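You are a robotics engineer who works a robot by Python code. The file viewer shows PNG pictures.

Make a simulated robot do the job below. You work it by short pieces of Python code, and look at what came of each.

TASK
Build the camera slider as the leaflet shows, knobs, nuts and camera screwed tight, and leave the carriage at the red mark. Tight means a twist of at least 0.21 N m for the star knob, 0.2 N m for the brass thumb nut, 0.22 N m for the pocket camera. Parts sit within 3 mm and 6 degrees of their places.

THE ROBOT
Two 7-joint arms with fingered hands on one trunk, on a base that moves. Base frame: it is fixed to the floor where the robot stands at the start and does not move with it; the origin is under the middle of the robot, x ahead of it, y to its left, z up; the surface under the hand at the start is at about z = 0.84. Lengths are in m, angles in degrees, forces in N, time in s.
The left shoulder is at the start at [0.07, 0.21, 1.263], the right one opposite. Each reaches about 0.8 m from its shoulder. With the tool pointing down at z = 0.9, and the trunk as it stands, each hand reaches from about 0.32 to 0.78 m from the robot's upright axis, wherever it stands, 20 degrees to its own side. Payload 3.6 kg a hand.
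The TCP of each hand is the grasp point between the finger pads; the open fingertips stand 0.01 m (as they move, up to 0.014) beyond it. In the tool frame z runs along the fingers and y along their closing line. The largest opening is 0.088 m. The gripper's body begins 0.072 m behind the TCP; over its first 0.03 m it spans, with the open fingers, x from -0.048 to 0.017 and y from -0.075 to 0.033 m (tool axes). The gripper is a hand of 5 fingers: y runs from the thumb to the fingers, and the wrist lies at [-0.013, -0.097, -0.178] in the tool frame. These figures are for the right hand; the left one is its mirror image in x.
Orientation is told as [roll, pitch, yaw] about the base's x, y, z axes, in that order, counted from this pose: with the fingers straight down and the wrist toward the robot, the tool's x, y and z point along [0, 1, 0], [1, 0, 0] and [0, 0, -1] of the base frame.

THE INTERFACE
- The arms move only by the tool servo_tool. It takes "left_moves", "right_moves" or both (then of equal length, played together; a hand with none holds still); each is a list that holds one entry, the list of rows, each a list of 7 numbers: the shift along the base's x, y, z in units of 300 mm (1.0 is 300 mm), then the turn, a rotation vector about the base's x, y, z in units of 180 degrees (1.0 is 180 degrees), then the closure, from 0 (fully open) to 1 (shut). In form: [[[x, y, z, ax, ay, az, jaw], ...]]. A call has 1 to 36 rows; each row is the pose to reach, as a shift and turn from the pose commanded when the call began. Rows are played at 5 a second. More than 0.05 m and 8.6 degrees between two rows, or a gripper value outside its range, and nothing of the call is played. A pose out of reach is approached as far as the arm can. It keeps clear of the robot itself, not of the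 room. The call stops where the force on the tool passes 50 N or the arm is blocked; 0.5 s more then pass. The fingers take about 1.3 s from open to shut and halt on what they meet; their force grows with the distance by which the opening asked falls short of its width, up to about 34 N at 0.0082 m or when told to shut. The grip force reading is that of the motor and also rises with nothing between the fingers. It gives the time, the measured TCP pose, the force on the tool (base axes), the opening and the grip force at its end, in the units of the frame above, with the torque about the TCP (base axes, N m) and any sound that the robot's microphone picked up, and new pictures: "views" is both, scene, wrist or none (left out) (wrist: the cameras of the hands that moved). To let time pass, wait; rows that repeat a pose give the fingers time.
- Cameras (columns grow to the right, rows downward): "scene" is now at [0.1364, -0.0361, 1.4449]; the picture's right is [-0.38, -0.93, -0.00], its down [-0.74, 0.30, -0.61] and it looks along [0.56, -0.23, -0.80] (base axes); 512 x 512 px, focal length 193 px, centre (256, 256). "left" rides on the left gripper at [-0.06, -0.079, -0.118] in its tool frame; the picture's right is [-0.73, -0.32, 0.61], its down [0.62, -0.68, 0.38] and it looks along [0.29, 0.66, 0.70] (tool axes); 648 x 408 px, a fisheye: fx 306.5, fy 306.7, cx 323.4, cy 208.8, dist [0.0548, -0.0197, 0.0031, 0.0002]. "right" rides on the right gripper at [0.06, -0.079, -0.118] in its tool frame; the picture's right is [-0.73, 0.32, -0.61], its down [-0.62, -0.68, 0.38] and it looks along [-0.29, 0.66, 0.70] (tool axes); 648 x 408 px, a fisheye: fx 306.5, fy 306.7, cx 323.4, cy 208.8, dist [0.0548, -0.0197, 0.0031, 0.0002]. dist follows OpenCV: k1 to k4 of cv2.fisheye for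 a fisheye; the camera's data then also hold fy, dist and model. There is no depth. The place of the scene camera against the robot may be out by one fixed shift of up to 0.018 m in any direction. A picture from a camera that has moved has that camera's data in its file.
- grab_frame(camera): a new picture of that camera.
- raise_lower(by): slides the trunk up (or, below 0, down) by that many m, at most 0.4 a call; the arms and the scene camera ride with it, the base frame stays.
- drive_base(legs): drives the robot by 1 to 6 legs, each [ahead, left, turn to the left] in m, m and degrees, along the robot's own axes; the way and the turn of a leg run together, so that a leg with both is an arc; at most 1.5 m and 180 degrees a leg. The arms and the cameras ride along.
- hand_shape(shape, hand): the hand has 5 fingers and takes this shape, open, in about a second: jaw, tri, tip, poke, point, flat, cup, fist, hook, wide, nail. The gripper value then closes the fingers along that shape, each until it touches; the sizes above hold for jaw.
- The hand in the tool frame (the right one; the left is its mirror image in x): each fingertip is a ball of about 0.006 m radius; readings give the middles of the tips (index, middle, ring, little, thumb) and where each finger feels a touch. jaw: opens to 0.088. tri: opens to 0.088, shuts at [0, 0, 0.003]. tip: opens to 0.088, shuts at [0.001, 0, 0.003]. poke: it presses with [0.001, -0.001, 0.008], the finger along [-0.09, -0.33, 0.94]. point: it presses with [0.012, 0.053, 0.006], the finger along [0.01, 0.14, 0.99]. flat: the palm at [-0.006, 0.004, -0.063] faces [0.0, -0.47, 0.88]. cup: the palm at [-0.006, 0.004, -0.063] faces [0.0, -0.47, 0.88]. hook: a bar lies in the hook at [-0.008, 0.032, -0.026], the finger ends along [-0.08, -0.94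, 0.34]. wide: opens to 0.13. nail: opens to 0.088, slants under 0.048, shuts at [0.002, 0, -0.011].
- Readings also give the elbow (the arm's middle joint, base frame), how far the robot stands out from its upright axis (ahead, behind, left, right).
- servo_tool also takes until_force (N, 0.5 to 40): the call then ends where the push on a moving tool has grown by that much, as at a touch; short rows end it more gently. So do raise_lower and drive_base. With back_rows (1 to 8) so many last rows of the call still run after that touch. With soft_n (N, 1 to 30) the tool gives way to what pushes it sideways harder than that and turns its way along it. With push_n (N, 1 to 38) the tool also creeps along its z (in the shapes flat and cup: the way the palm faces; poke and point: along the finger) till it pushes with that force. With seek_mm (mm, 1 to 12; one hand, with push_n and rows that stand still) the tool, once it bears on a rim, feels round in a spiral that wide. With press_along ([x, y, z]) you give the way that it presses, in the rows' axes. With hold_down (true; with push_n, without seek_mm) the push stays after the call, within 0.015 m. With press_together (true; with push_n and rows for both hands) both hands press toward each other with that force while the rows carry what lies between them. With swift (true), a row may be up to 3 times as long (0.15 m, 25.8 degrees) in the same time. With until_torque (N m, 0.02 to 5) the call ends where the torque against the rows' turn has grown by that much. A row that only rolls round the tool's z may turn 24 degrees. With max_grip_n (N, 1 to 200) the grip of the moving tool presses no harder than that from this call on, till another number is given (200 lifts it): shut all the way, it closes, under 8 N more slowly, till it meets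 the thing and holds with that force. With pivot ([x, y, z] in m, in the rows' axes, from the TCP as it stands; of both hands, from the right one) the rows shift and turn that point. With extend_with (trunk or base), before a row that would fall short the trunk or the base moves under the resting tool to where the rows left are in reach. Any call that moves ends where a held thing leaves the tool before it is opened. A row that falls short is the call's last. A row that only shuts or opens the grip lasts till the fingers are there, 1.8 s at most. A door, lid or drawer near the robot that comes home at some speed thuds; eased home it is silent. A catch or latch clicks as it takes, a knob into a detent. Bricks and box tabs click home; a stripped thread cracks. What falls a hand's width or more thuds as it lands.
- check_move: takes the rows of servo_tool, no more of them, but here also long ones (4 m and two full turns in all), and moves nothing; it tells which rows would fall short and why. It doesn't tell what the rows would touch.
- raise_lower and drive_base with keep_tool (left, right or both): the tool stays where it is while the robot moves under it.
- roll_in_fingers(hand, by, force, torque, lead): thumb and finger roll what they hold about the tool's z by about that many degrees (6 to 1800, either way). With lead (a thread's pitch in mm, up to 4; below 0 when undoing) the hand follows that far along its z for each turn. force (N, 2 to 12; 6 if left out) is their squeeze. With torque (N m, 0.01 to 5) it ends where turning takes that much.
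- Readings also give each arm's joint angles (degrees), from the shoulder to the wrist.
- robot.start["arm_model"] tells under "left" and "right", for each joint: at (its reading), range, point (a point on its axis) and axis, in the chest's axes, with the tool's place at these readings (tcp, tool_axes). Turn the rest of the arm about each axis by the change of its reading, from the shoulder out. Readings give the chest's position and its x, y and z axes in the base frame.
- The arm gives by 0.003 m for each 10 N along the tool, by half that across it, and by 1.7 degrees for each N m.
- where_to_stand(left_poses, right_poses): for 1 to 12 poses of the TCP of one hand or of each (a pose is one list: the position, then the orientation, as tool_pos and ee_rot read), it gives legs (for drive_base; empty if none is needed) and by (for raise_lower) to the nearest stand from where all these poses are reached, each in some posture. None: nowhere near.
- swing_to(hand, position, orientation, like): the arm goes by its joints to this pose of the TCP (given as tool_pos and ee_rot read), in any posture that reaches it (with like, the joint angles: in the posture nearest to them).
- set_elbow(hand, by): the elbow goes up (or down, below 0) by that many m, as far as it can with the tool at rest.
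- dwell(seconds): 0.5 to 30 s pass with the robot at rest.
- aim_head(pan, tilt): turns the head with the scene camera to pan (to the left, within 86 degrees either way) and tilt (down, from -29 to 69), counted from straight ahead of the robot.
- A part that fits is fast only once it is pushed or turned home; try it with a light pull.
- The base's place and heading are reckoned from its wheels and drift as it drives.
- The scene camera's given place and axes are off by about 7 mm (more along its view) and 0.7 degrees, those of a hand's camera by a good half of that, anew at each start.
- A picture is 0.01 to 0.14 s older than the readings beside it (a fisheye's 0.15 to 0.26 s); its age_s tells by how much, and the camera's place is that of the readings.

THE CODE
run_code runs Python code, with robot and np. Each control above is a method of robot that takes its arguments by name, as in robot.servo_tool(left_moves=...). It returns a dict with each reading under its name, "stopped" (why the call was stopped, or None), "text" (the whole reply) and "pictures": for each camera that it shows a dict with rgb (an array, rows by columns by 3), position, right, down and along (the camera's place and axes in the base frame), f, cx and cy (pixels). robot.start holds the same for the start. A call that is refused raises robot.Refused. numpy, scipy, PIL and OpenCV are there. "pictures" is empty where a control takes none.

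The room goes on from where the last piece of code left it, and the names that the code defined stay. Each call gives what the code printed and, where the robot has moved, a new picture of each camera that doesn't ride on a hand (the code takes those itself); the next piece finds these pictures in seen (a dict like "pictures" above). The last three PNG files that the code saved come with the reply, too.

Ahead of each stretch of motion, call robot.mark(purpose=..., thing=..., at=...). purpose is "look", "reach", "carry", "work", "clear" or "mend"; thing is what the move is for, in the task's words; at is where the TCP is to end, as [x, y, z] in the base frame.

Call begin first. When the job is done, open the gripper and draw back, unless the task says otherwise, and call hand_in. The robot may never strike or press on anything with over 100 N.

Request:
begin()

```text
The code runs in /workdir/runs/start0.
t: 0.0
left_tool_pos: [0.3467, -0.0049, 1.1266]
left_ee_rot: [0.1, 0.1, 0.1]
left_ft_force: [0.3, -0.6, -0.4]
left_ft_torque: [0.03, 0.03, 0.0]
left_grip_width: 0.0877
left_finger_force: 0.0
left_shape: jaw
left_fingertips: [[-0.0046, 0.0487, 0.0019], [0.0087, 0.0501, 0.0025], [0.0232, 0.0502, 0.0001], [0.0367, 0.0481, -0.0159], [0.0002, -0.0496, 0.0016]]
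left_joint angles: [124.7, 15.0, -105.5, 137.1, 76.5, -80.9, 123.5]
left_elbow: [0.3235, 0.2609, 1.4302]
right_tool_pos: [0.4098, -0.3609, 1.1636]
right_ee_rot: [0.1, 0.0, -0.2]
right_ft_force: [-0.3, 0.5, -0.1]
right_ft_torque: [0.04, -0.02, -0.02]
right_grip_width: 0.0875
right_finger_force: 0.0
right_shape: jaw
right_fingertips: [[0.0053, 0.0491, 0.0023], [-0.0093, 0.0498, 0.0029], [-0.0224, 0.0506, 0.0], [-0.0364, 0.0479, -0.0164], [-0.0002, -0.0503, 0.0018]]
right_joint angles: [25.7, 112.3, -20.0, 131.0, 86.7, -51.9, 40.5]
right_elbow: [0.045, -0.4974, 1.3724]
trunk travel left (down, up): [-0.798, 0.142]
robot x, y, heading: [-0.0005, -0.0015, -0.0]
stands out: [0.474, 0.267, 0.334, 0.576]
chest position: [0.0018, -0.0008, 1.263]
chest axes: [[1.0, 0.0, -0.0018], [0.0, 1.0, 0.0014], [0.0018, -0.0014, 1.0]]
head pan, tilt: [-22.2, 52.6]
at 0 s; pictures: scene
```

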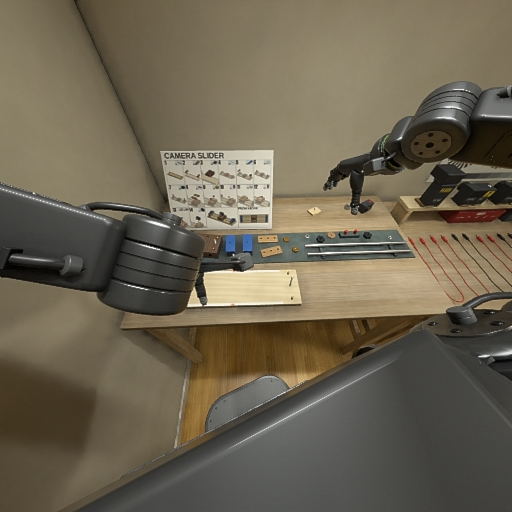

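```python
from PIL import Image
import cv2, os
print(robot.start.keys())
print(robot.start['arm_model'])
def save(p,name,scale=1,crop=None):
    im=Image.fromarray(p['rgb'] if isinstance(p,dict) else p)
    if crop: im=im.crop(crop)
    if scale!=1: im=im.resize((int(im.width*scale),int(im.height*scale)),Image.LANCZOS)
    im.save(name)
pics={}
for c in ['scene','left','right']:
    r=robot.grab_frame(camera=c)
    pics[c]=r['pictures'][c]
    print({k:v for k,v in pics[c].items() if k!='rgb'})
save(pics['scene'],'s.png',4,(140,130,430,330))
save(pics['left'],'l.png',2)
save(pics['right'],'r.png',2)
```

```text
dict_keys(['stopped', 'text', 't', 'left_tool_pos', 'left_ee_rot', 'left_ft_force', 'left_ft_torque', 'left_grip_width', 'left_finger_force', 'left_shape', 'left_fingertips', 'left_joint angles', 'left_elbow', 'right_tool_pos', 'right_ee_rot', 'right_ft_force', 'right_ft_torque', 'right_grip_width', 'right_finger_force', 'right_shape', 'right_fingertips', 'right_joint angles', 'right_elbow', 'trunk travel left (down, up)', 'robot x, y, heading', 'stands out', 'chest position', 'chest axes', 'head pan, tilt', 'pictures', 'arm_model'])
{'left': {'at': [124.67, 15.02, -105.52, 137.07, 76.51, -80.86, 123.51], 'range': [[-66.0, 170.0], [-23.0, 147.0], [-147.0, 147.0], [2.0, 144.0], [-164.0, 164.0], [-81.0, 81.0], [-172.0, 172.0]], 'point': [[0.0677, 0.1441, 0.0001], [0.0677, 0.212, 0.0], [0.1407, 0.236, 0.0506], [0.3215, 0.2647, 0.1666], [0.3134, 0.1732, 0.1335], [0.2466, 0.01, 0.0435], [0.2799, 0.0099, -0.0004]], 'axis': [[0.0, -1.0, 0.0014], [-0.5703, 0.0011, 0.8214], [-0.7934, -0.2599, -0.5504], [0.4925, 0.2573, -0.8314], [0.3372, 0.8243, 0.4548], [-0.6653, 0.5505, -0.5043], [-0.604, 0.0001, 0.797]], 'slides': [False, False, False, False, False, False, False], 'tcp':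 [0.344, -0.0027, -0.1341], 'tool_axes': [[-0.0014, 1.0, -0.0013], [1.0, 0.0014, 0.0027], [0.0027, -0.0013, -1.0]]}, 'right': {'at': [25.72, 112.27, -20.02, 131.03, 86.65, -51.85, 40.47], 'range': [[-66.0, 170.0], [-23.0, 147.0], [-147.0, 147.0], [2.0, 144.0], [-164.0, 164.0], [-81.0, 81.0], [-172.0, 172.0]], 'point': [[0.0677, -0.1406, 0.0005], [0.0677, -0.2086, 0.0006], [0.0525, -0.2937, 0.0321], [0.0457, -0.4961, 0.1092], [0.1401, -0.4714, 0.1069], [0.3085, -0.3705, 0.0809], [0.3418, -0.3706, 0.0371]], 'axis': [[0.0, -1.0, 0.0014], [-0.9001, -0.0006, -0.4356], [-0.1651, -0.9249, 0.3424], [-0.0706, 0.3573, 0.9313], [0.8505, 0.5095, -0.131], [0.5163, -0.7606, 0.3937], [0.6047, -0.0018, -0.7965]], 'slides': [False, False, False, False, False, False, False], 'tcp': [0.4061, -0.3583, -0.0966], 'tool_axes': [[0.0009, 1.0, -0.0016], [1.0, -0.0009, 0.0036], [0.0036, -0.0016, -1.0]]}}
{'position': array([ 0.1364, -0.0361,  1.4449]), 'right': array([-3.775e-01, -9.260e-01, -6.000e-04]), 'down': array([-0.7364,  0.3006, -0.6061]), 'along': array([ 0.5614, -0.2284, -0.7954]), 'f': 193.1, 'cx': 256.0, 'cy': 256.0, 'age_s': 0.041}
{'position': array([ 0.2686, -0.0663,  1.2445]), 'right': array([-0.3218, -0.726 , -0.6078]), 'down': array([-0.6826,  0.6227, -0.3825]), 'along': array([ 0.6561,  0.2918, -0.696 ]), 'f': 306.5, 'cx': 323.4, 'cy': 208.8, 'fy': 306.7, 'dist': array([ 0.0548, -0.0197,  0.0031,  0.0002]), 'model': 'fisheye', 'age_s': 0.204}
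{'position': array([ 0.3295, -0.3032,  1.2804]), 'right': array([ 0.3208, -0.727 ,  0.6071]), 'down': array([-0.6819, -0.6221, -0.3845]), 'along': array([ 0.6573, -0.2908, -0.6953]), 'f': 306.5, 'cx': 323.4, 'cy': 208.8, 'fy': 306.7, 'dist': array([ 0.0548, -0.0197,  0.0031,  0.0002]), 'model': 'fisheye', 'age_s': 0.236}
at 0 s; pictures: s.png, l.png, r.png
```

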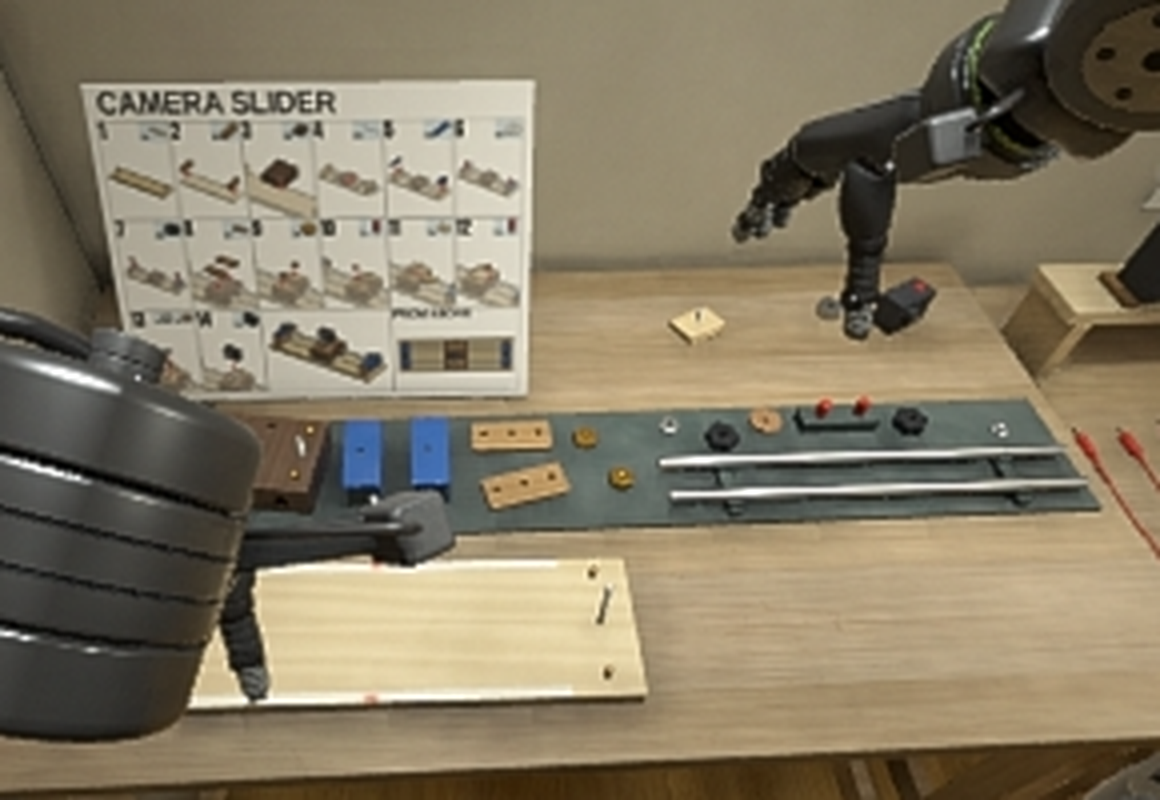

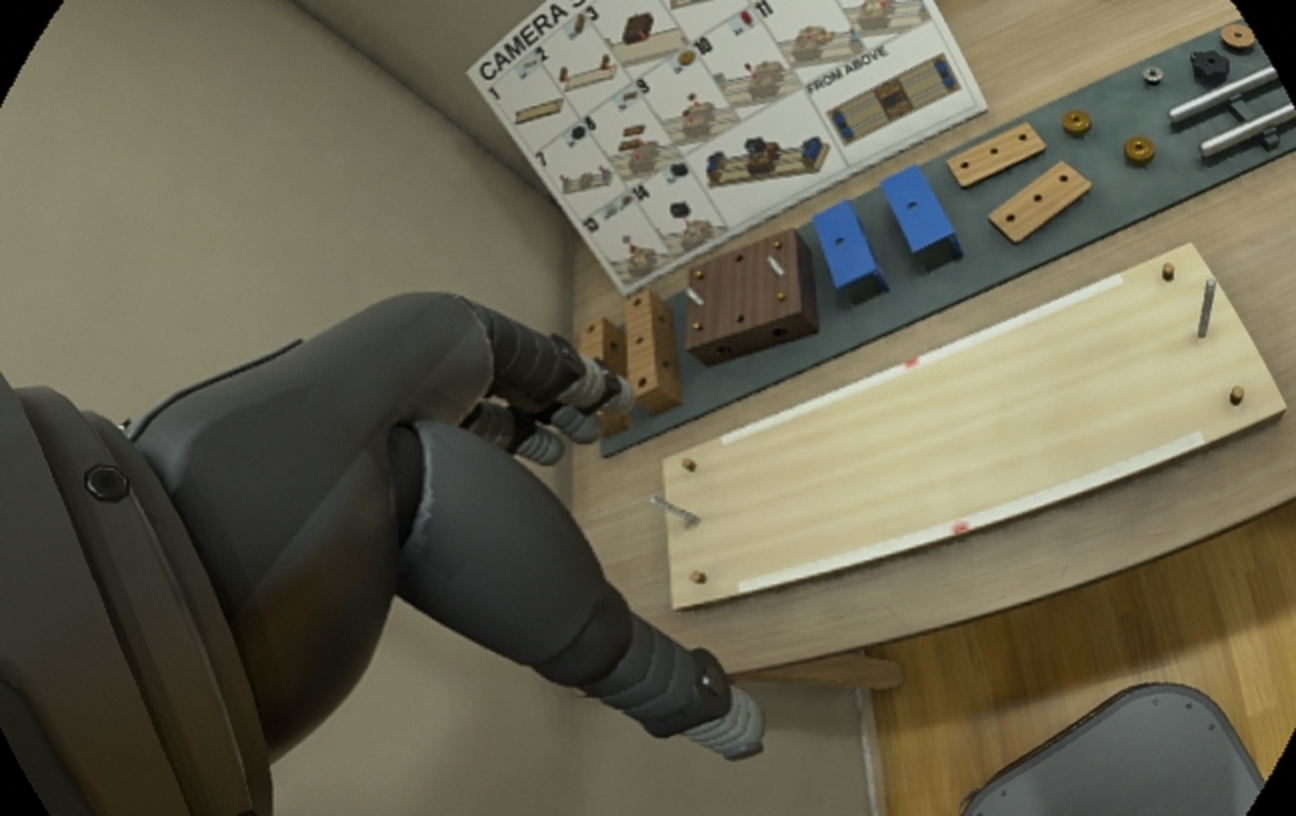

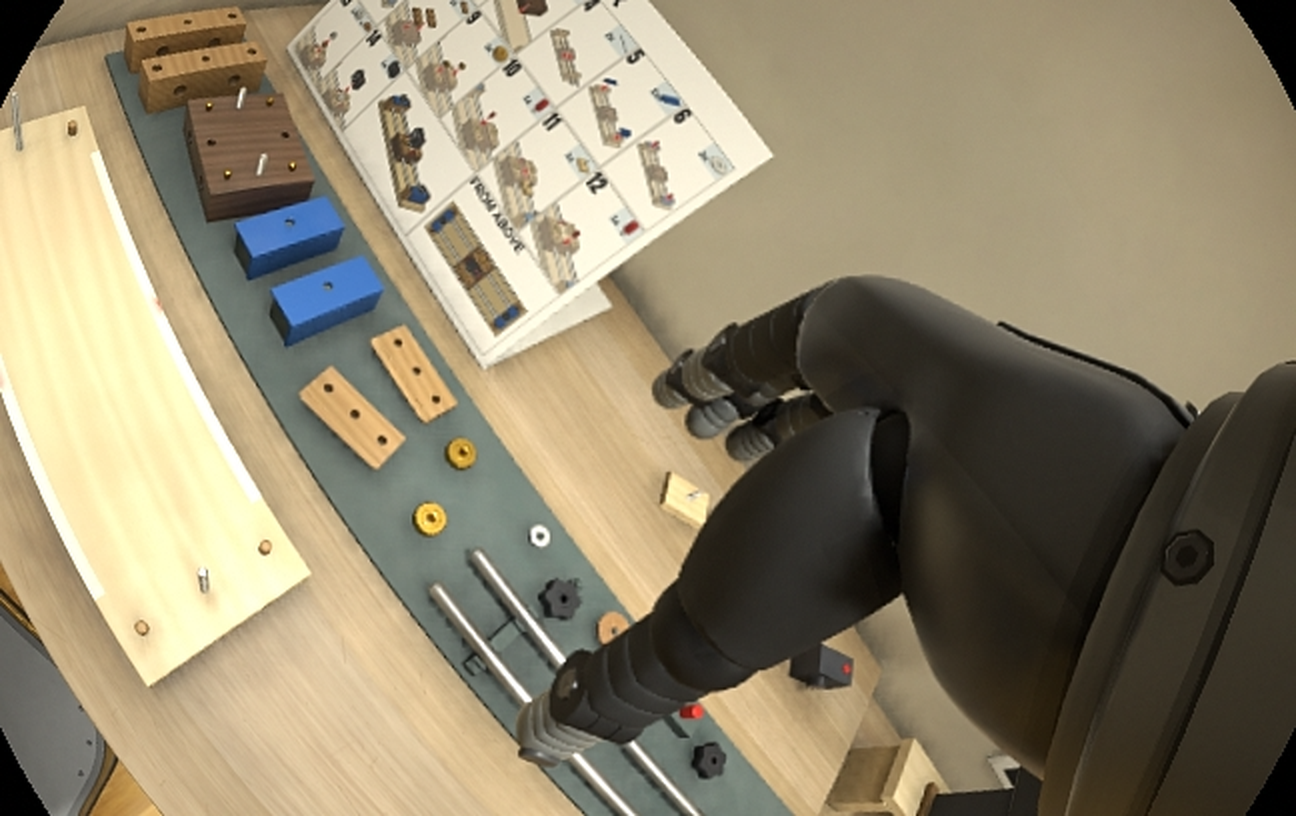

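```python
from scipy.spatial.transform import Rotation as Rot
np.set_printoptions(precision=4,suppress=True,linewidth=150)
def camR(p): return np.stack([p['right'],p['down'],p['along']],1)
def orth(R):
    u,s,vt=np.linalg.svd(R); return u@vt
def proj(p,P):
    P=np.asarray(P,float); sh=P.shape[:-1]
    c=(P.reshape(-1,3)-p['position'])@orth(camR(p))
    if p.get('model')=='fisheye':
        r=np.hypot(c[:,0],c[:,1]); th=np.arctan2(r,c[:,2]); k=p['dist']
        td=th*(1+k[0]*th**2+k[1]*th**4+k[2]*th**6+k[3]*th**8)
        s=td/np.maximum(r,1e-9)
        uv=np.stack([p['cx']+p['f']*c[:,0]*s,p['cy']+p['fy']*c[:,1]*s],1)
    else:
        uv=np.stack([p['cx']+p['f']*c[:,0]/c[:,2],p['cy']+p['f']*c[:,1]/c[:,2]],1)
        uv[c[:,2]<=0]=-1e4
    return uv.reshape(sh+(2,))
def ray(p,u,v):
    if p.get('model')=='fisheye':
        x=(u-p['cx'])/p['f']; y=(v-p['cy'])/p['fy']; td=np.hypot(x,y); k=p['dist']; th=td
        for i in range(20):
            f=th*(1+k[0]*th**2+k[1]*th**4+k[2]*th**6+k[3]*th**8)-td
            df=1+3*k[0]*th**2+5*k[1]*th**4+7*k[2]*th**6+9*k[3]*th**8
            th-=f/df
        d=np.array([x/td*np.sin(th),y/td*np.sin(th),np.cos(th)]) if td>1e-9 else np.array([0,0,1.])
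    else:
        d=np.array([(u-p['cx'])/p['f'],(v-p['cy'])/p['f'],1.])
    d=orth(camR(p))@d
    return d/np.linalg.norm(d)
def onz(p,u,v,z):
    d=ray(p,u,v); o=p['position']; return o+d*(z-o[2])/d[2]
def tri(obs):
    A=np.zeros((3,3));b=np.zeros(3)
    for p,u,v in obs:
        d=ray(p,u,v);M=np.eye(3)-np.outer(d,d);A+=M;b+=M@p['position']
    X=np.linalg.solve(A,b)
    res=[np.linalg.norm(np.cross(ray(p,u,v),X-p['position'])) for p,u,v in obs]
    return X,np.array(res)
def rect(p,O,ex,ey,w,h):
    j,i=np.meshgrid(np.arange(w),np.arange(h))
    P=np.asarray(O)+j[...,None]*np.asarray(ex)+i[...,None]*np.asarray(ey)
    uv=proj(p,P).astype(np.float32)
    return cv2.remap(p['rgb'],uv[...,0],uv[...,1],cv2.INTER_CUBIC)
def top(p,x0,x1,y0,y1,z,res=0.001,grid=0.05):
    # up = +x, left = +y
    w=int((y1-y0)/res);h=int((x1-x0)/res)
    im=rect(p,[x1,y1,z],[0,-res,0],[-res,0,0],w,h).copy()
    if grid:
        ov=im.copy()
        for x in np.arange(np.ceil(x0/grid)*grid,x1,grid):
            r=int(round((x1-x)/res)); cv2.line(ov,(0,r),(w,r),(0,255,255),1); cv2.putText(im,'%.3f'%x,(2,r-2),0,0.4,(255,0,0),1);cv2.putText(ov,'%.3f'%x,(2,r-2),0,0.4,(255,0,0),1)
        for y in np.arange(np.ceil(y0/grid)*grid,y1,grid):
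            c=int(round((y1-y)/res)); cv2.line(ov,(c,0),(c,h),(0,255,255),1); cv2.putText(im,'%.3f'%y,(c+2,12),0,0.4,(255,0,0),1);cv2.putText(ov,'%.3f'%y,(c+2,12),0,0.4,(255,0,0),1)
        im=cv2.addWeighted(im,0.7,ov,0.3,0)
    return im
def avg(cam,n=6):
    ps=[robot.grab_frame(camera=cam)['pictures'][cam] for i in range(n)]
    p=dict(ps[-1]); p['rgb']=np.mean([q['rgb'].astype(float) for q in ps],0).round().astype(np.uint8); return p
P0=pics
for c in ['scene','left','right']:
    save(top(pics[c],0.15,0.85,-0.75,0.45,0.84,0.0008),c+'_t.png')
```

```text
at 0 s; pictures: scene_t.png, left_t.png, right_t.png
```

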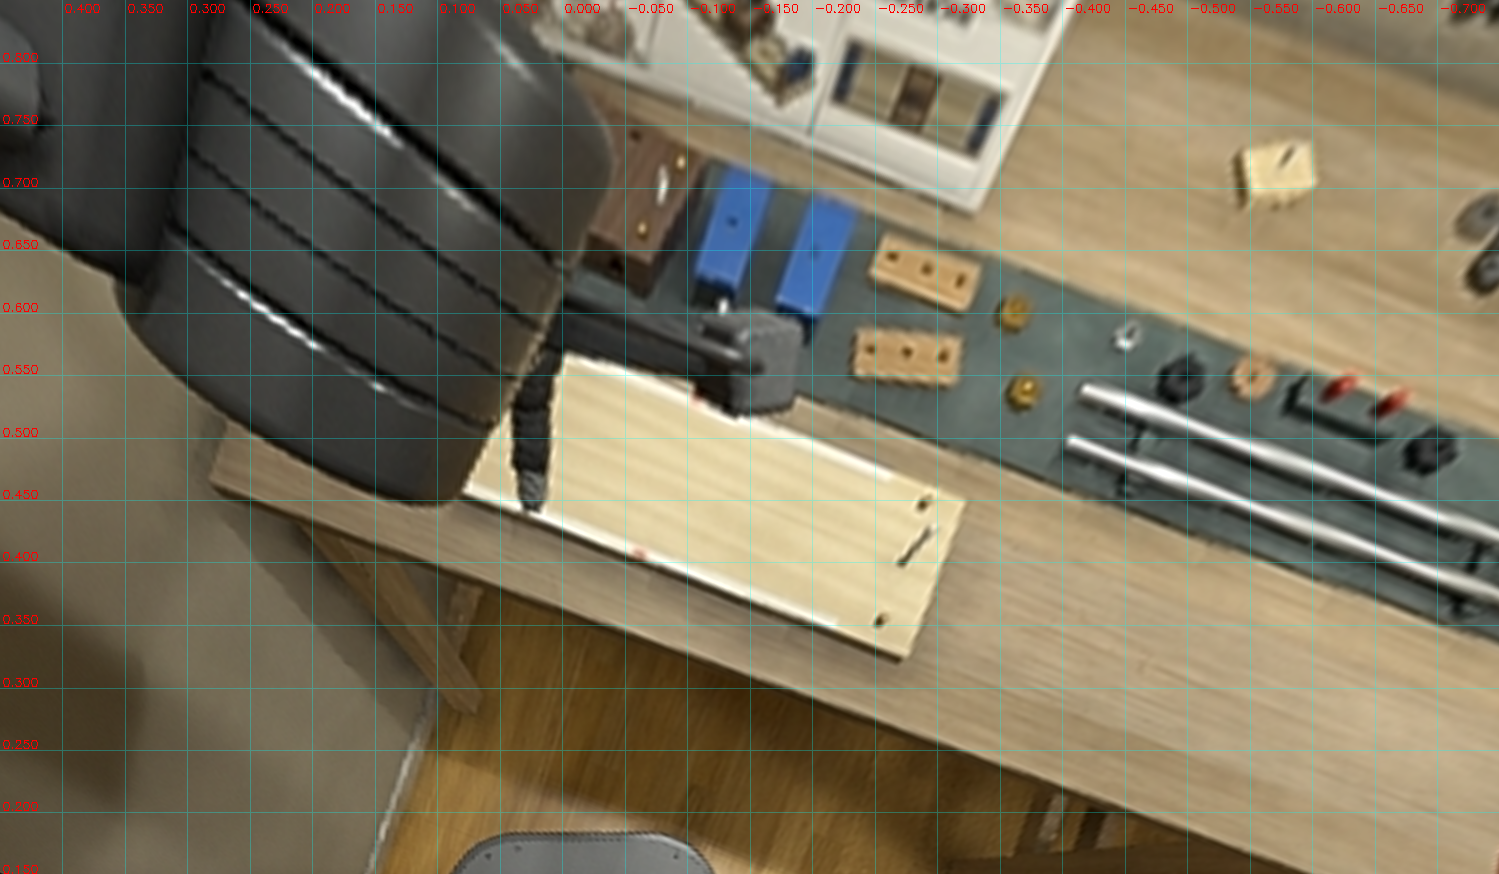

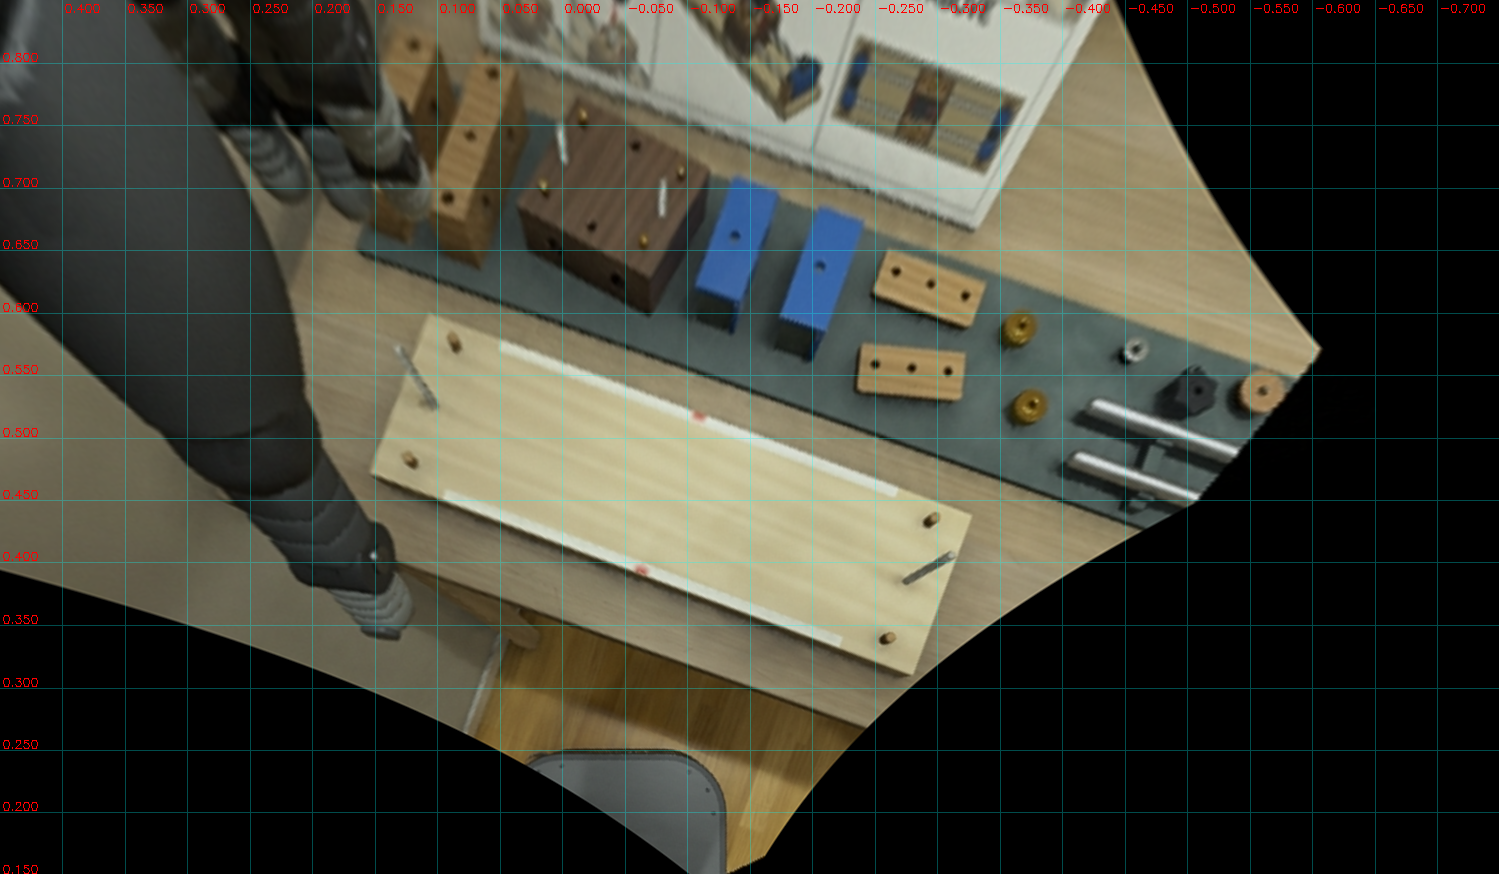

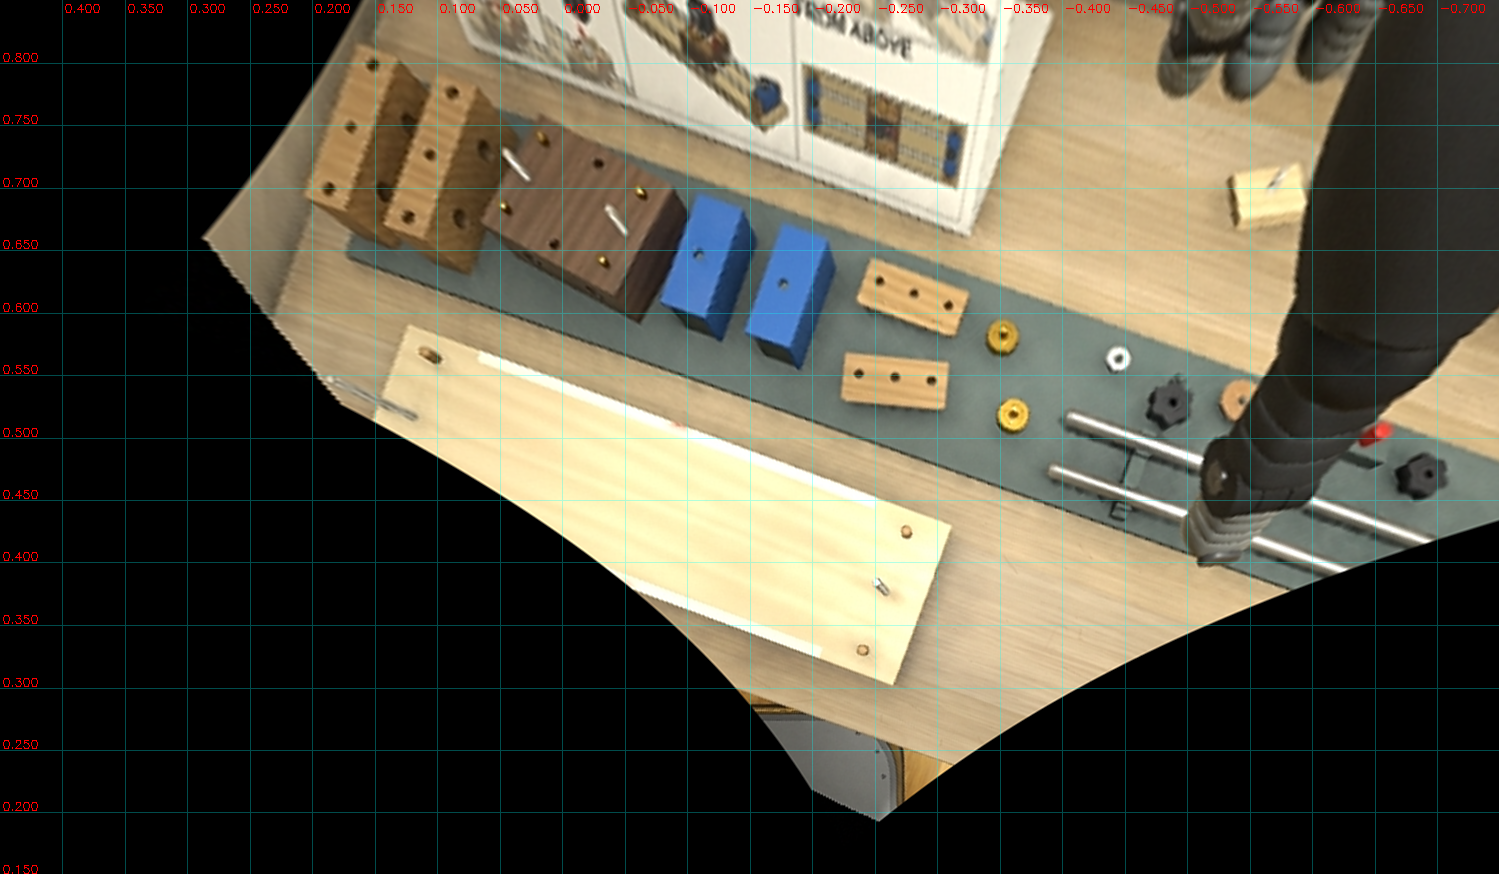

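```python
S,L,Rr=avg('scene'),avg('left'),avg('right')
S0,L0,R0=S,L,Rr
TL=tri([(S,160.25,150.75),(L,233.5,36)]);TR=tri([(S,273.75,150),(Rr,386.5,78)])
BR=tri([(S,272,228.75),(L,493.5,55),(Rr,243,183.5)]);BL=tri([(L,313,147),(Rr,144,23.5)])
print(TL,TR,BR,BL,sep='\n')
TL,TR,BR,BL=TL[0],TR[0],BR[0],BL[0]
ex=(BR-BL+TR-TL)/2; ey=(BL-TL+BR-TR)/2
print(np.linalg.norm(ex),np.linalg.norm(ey),ex,ey)
for n,p in [('l',L),('r',Rr),('s',S)]:
    W=1400;H=int(W*np.linalg.norm(ey)/np.linalg.norm(ex))
    save(rect(p,TL-0.03*ex-0.03*ey,ex*1.06/W,ey*1.06/H,W,H),n+'.png')
```

```text
(array([1.0149, 0.0166, 1.0893]), array([0.0016, 0.0016]))
(array([ 0.8102, -0.3817,  1.1057]), array([0.0041, 0.0041]))
(array([ 0.6624, -0.3261,  0.8473]), array([0.0058, 0.0035, 0.0024]))
(array([0.7989, 0.0587, 0.8538]), array([0.0017, 0.0017]))
0.42715854344311366 0.3105701568578386 [-0.1707 -0.3916  0.0049] [-0.1819  0.0488 -0.2469]
at 0 s; pictures: l.png, r.png, s.png
```

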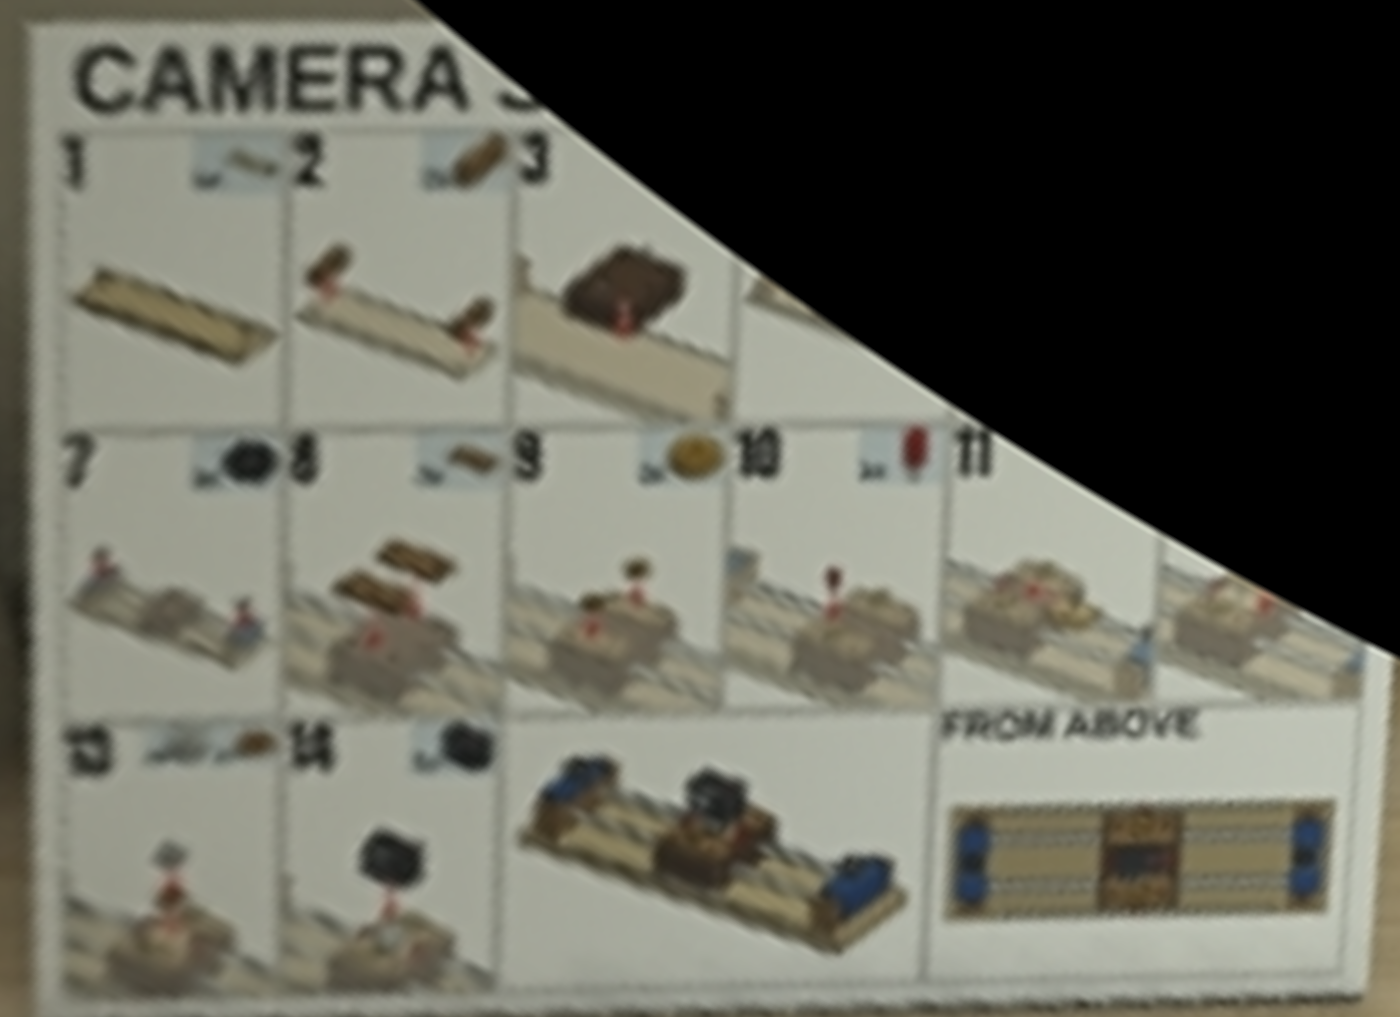

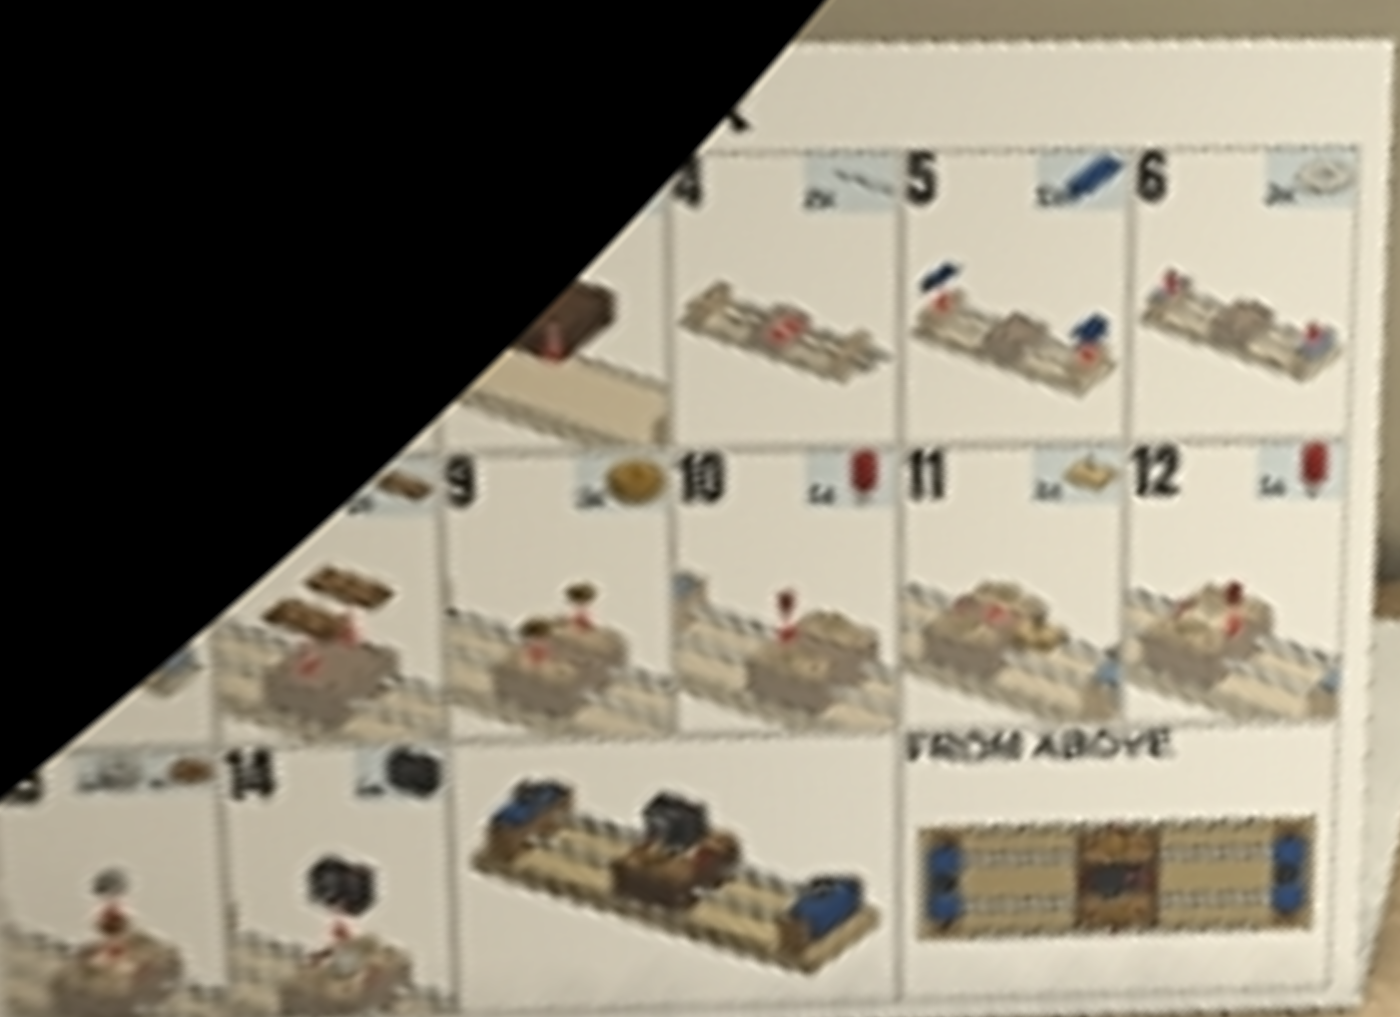

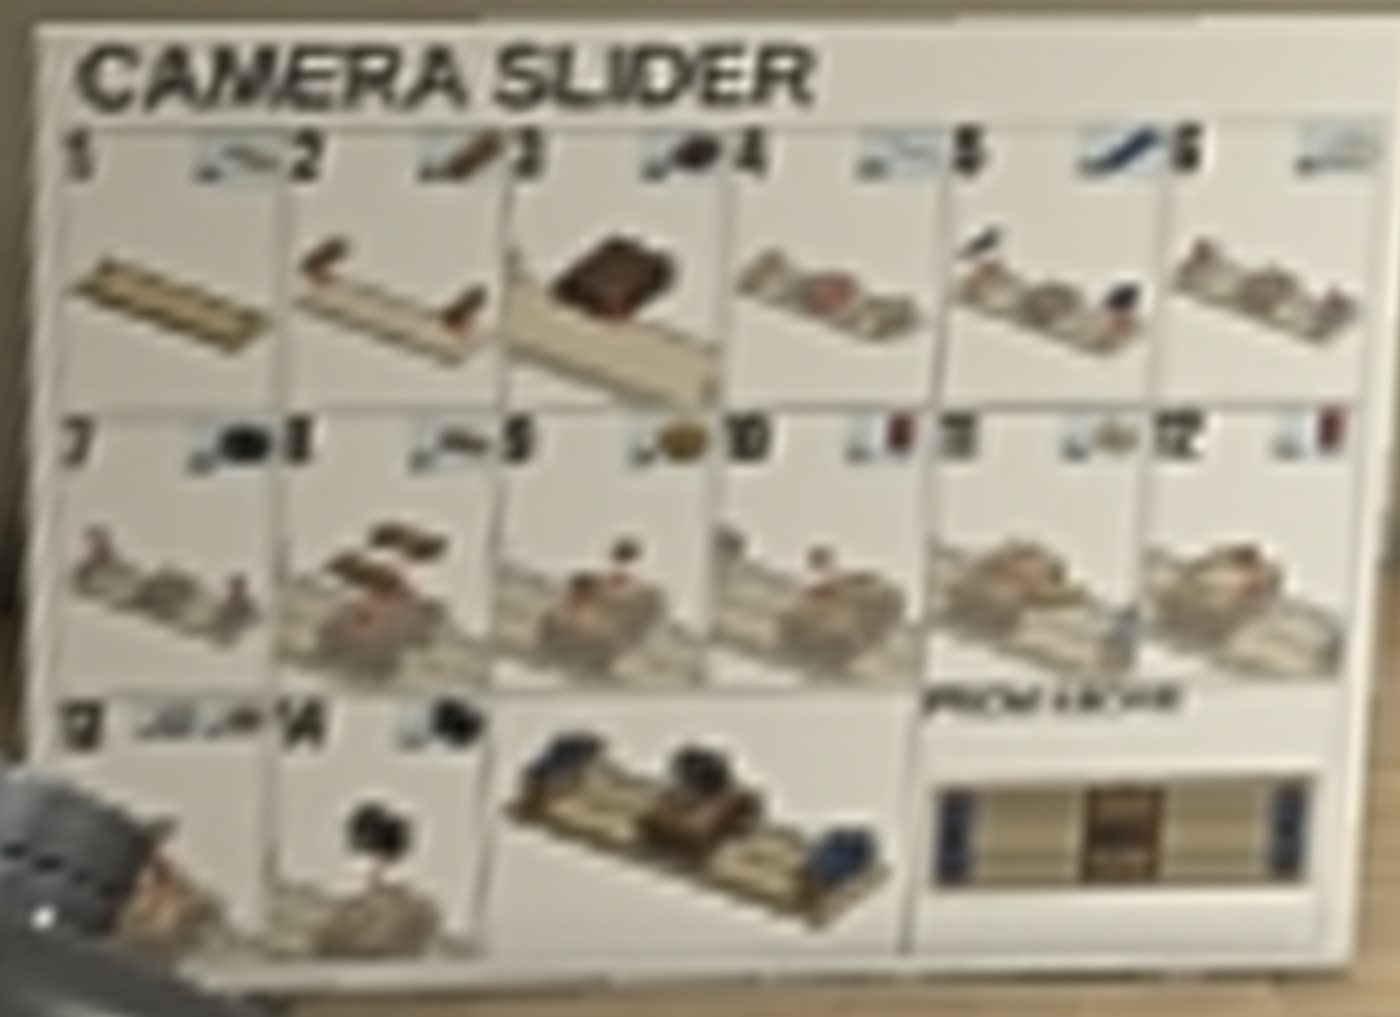

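```python
save(L,'l.png',5,(280,70,560,230))
save(Rr,'r.png',5,(0,0,270,200))
save(S,'s.png',8,(280,185,430,275))
```

```text
at 0 s; pictures: l.png, r.png, s.png
```

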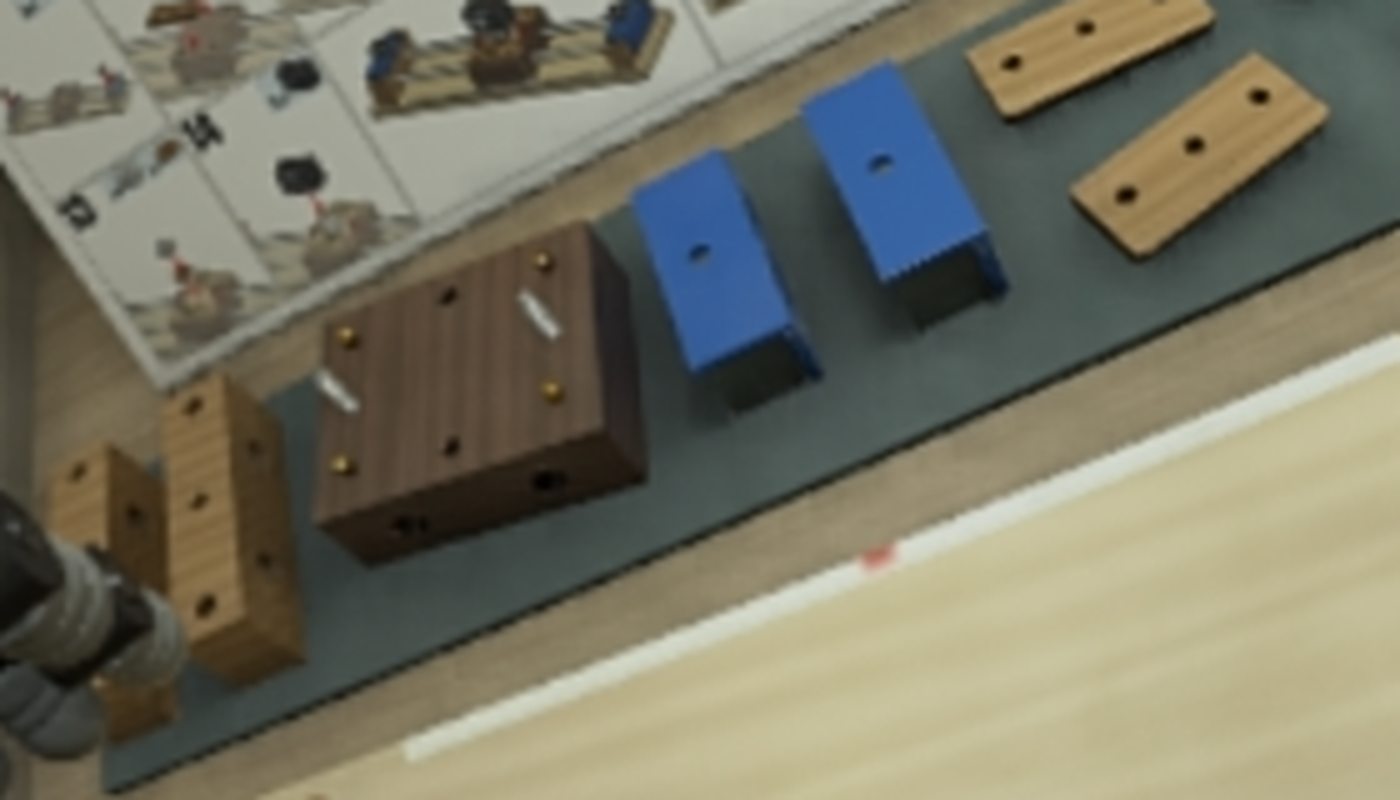

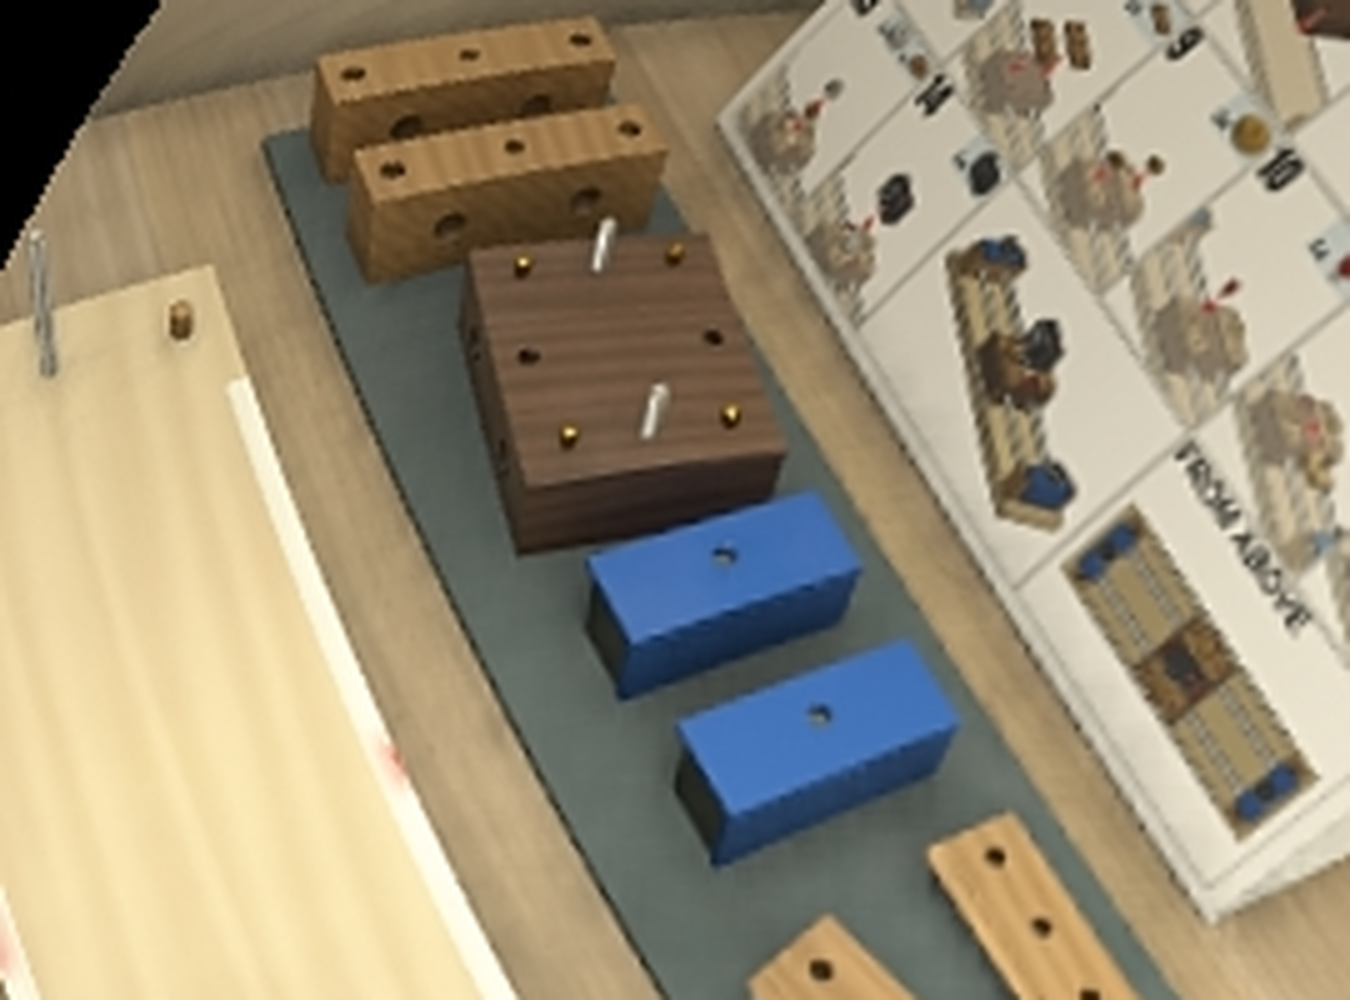

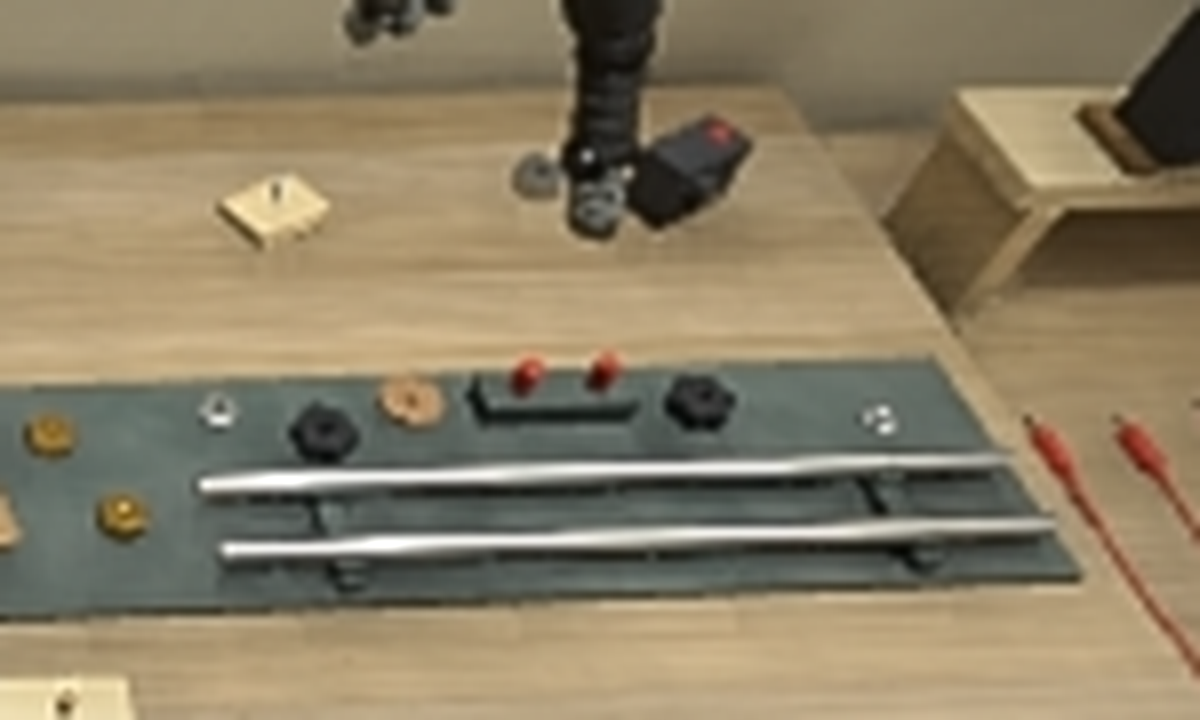

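```python
import time
from scipy.optimize import least_squares
RH=np.array([[0,1,0],[1,0,0],[0,0,-1.]]).T
def R_of(rpy): return Rot.from_euler('xyz',rpy,degrees=True).as_matrix()@RH
def rpy_of(R): return Rot.from_matrix(R@RH.T).as_euler('xyz',degrees=True)
AM=robot.start['arm_model']
def fk(hand,q):
    m=AM[hand]; R=np.eye(3); t=np.zeros(3); pts=[]
    for i in range(7):
        a=np.array(m['axis'][i]); a=a/np.linalg.norm(a); p=np.array(m['point'][i])
        pts.append(R@p+t)
        Ri=Rot.from_rotvec(a*np.radians(q[i]-m['at'][i])).as_matrix()
        t=R@(p-Ri@p)+t; R=R@Ri
    return R@np.array(m['tcp'])+t, R@orth(np.array(m['tool_axes']).T), np.array(pts)
def ik(hand,p,R,q0,w=0.0003):
    lo,hi=np.array(AM[hand]['range']).T
    def f(q):
        a,b,_=fk(hand,q)
        return np.r_[(a-p),0.2*Rot.from_matrix(b@R.T).as_rotvec(),w*(q-(lo+hi)/2)/((hi-lo)/2)]
    s=least_squares(f,np.clip(q0,lo+1.01,hi-1.01),bounds=(lo+1,hi-1),max_nfev=60)
    return s.x,np.linalg.norm(s.fun[:6])
# board features by triangulation
def c2(u,v): return (u/2-0.25,v/2-0.25)
obs={'dowFL':[(L,*c2(688,463)),(Rr,*c2(72,125))],
'dowFR':[(L,*c2(1168,269)),(Rr,*c2(265,547))],
'dowNR':[(L,*c2(1238,394)),(Rr,*c2(142,628))],
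'studLtop':[(L,*c2(653,498)),(Rr,*c2(15,95))],
'studRtop':[(L,*c2(1211,282)),(Rr,*c2(202,572))],
'studLbot':[(L,*c2(696,522)),(Rr,*c2(19,149))],
'cornFL':[(L,*c2(662,459)),(Rr,*c2(85,106))],
'cornFR':[(L,*c2(1190,243)),(Rr,*c2(310,573))],
'cornNR':[(L,*c2(1284,406)),(Rr,*c2(149,685))],
'blkB_mid':[(L,280+199/5,70+500/5),(Rr,514/5,147/5)],
'blkB_near':[(L,280+206/5,70+605/5),(Rr,391/5,170/5)],
'blkB_far':[(L,280+193/5,70+404/5),(Rr,629/5,128/5)],
'car_h_near':[(L,280+451/5,70+446/5),(Rr,528/5,356/5)],
'car_h_far':[(L,280+448/5,70+296/5),(Rr,713/5,337/5)],
'cap1':[(L,280+699/5,70+254/5),(Rr,724/5,555/5)],
'cap2':[(L,280+879/5,70+164/5),(Rr,819/5,714/5)],
'matcorner':[(L,280+103/5,70+792/5),(Rr,263/5,140/5)],
'washer':[(L,*c2(1153,75)),(Rr,*c2(540,536))],
}
X={}
for k,o in obs.items():
    X[k],r=tri(o); print(k,X[k],r)
d=X['cornFR']-X['cornFL']; print(np.degrees(np.arctan2(d[1],d[0]))+90,np.linalg.norm(d))
```

```text
dowFL [0.5461 0.071  0.8811] [0.0003 0.0003]
dowFR [ 0.4189 -0.2767  0.8759] [0.0018 0.0018]
dowNR [ 0.3317 -0.2449  0.8745] [0.0016 0.0016]
studLtop [0.5047 0.0874 0.9279] [0.0012 0.0012]
studRtop [ 0.3756 -0.2604  0.9243] [0.0018 0.0018]
studLbot [0.5039 0.0898 0.8711] [0.0012 0.0012]
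cornFL [0.5737 0.0936 0.8705] [0.001 0.001]
cornFR [ 0.425  -0.3094  0.8664] [0.0016 0.0016]
cornNR [ 0.3071 -0.2659  0.866 ] [0.0021 0.0021]
blkB_mid [0.678  0.055  0.8934] [0. 0.]
blkB_near [0.6334 0.07   0.8944] [0.0002 0.0002]
blkB_far [0.7205 0.0389 0.8945] [0.0001 0.0001]
car_h_near [ 0.6189 -0.0287  0.8893] [0.0004 0.0004]
car_h_far [ 0.6772 -0.0592  0.8877] [0.0001 0.0001]
cap1 [ 0.6143 -0.1293  0.8862] [0.0006 0.0006]
cap2 [ 0.5936 -0.1896  0.8857] [0.0008 0.0008]
matcorner [0.6354 0.1562 0.8544] [0.0006 0.0006]
washer [ 0.5543 -0.4389  0.8583] [0.0008 0.0008]
-20.2378540455872 0.4296225975809691
at 0 s; pictures: none, as the robot has not moved
```

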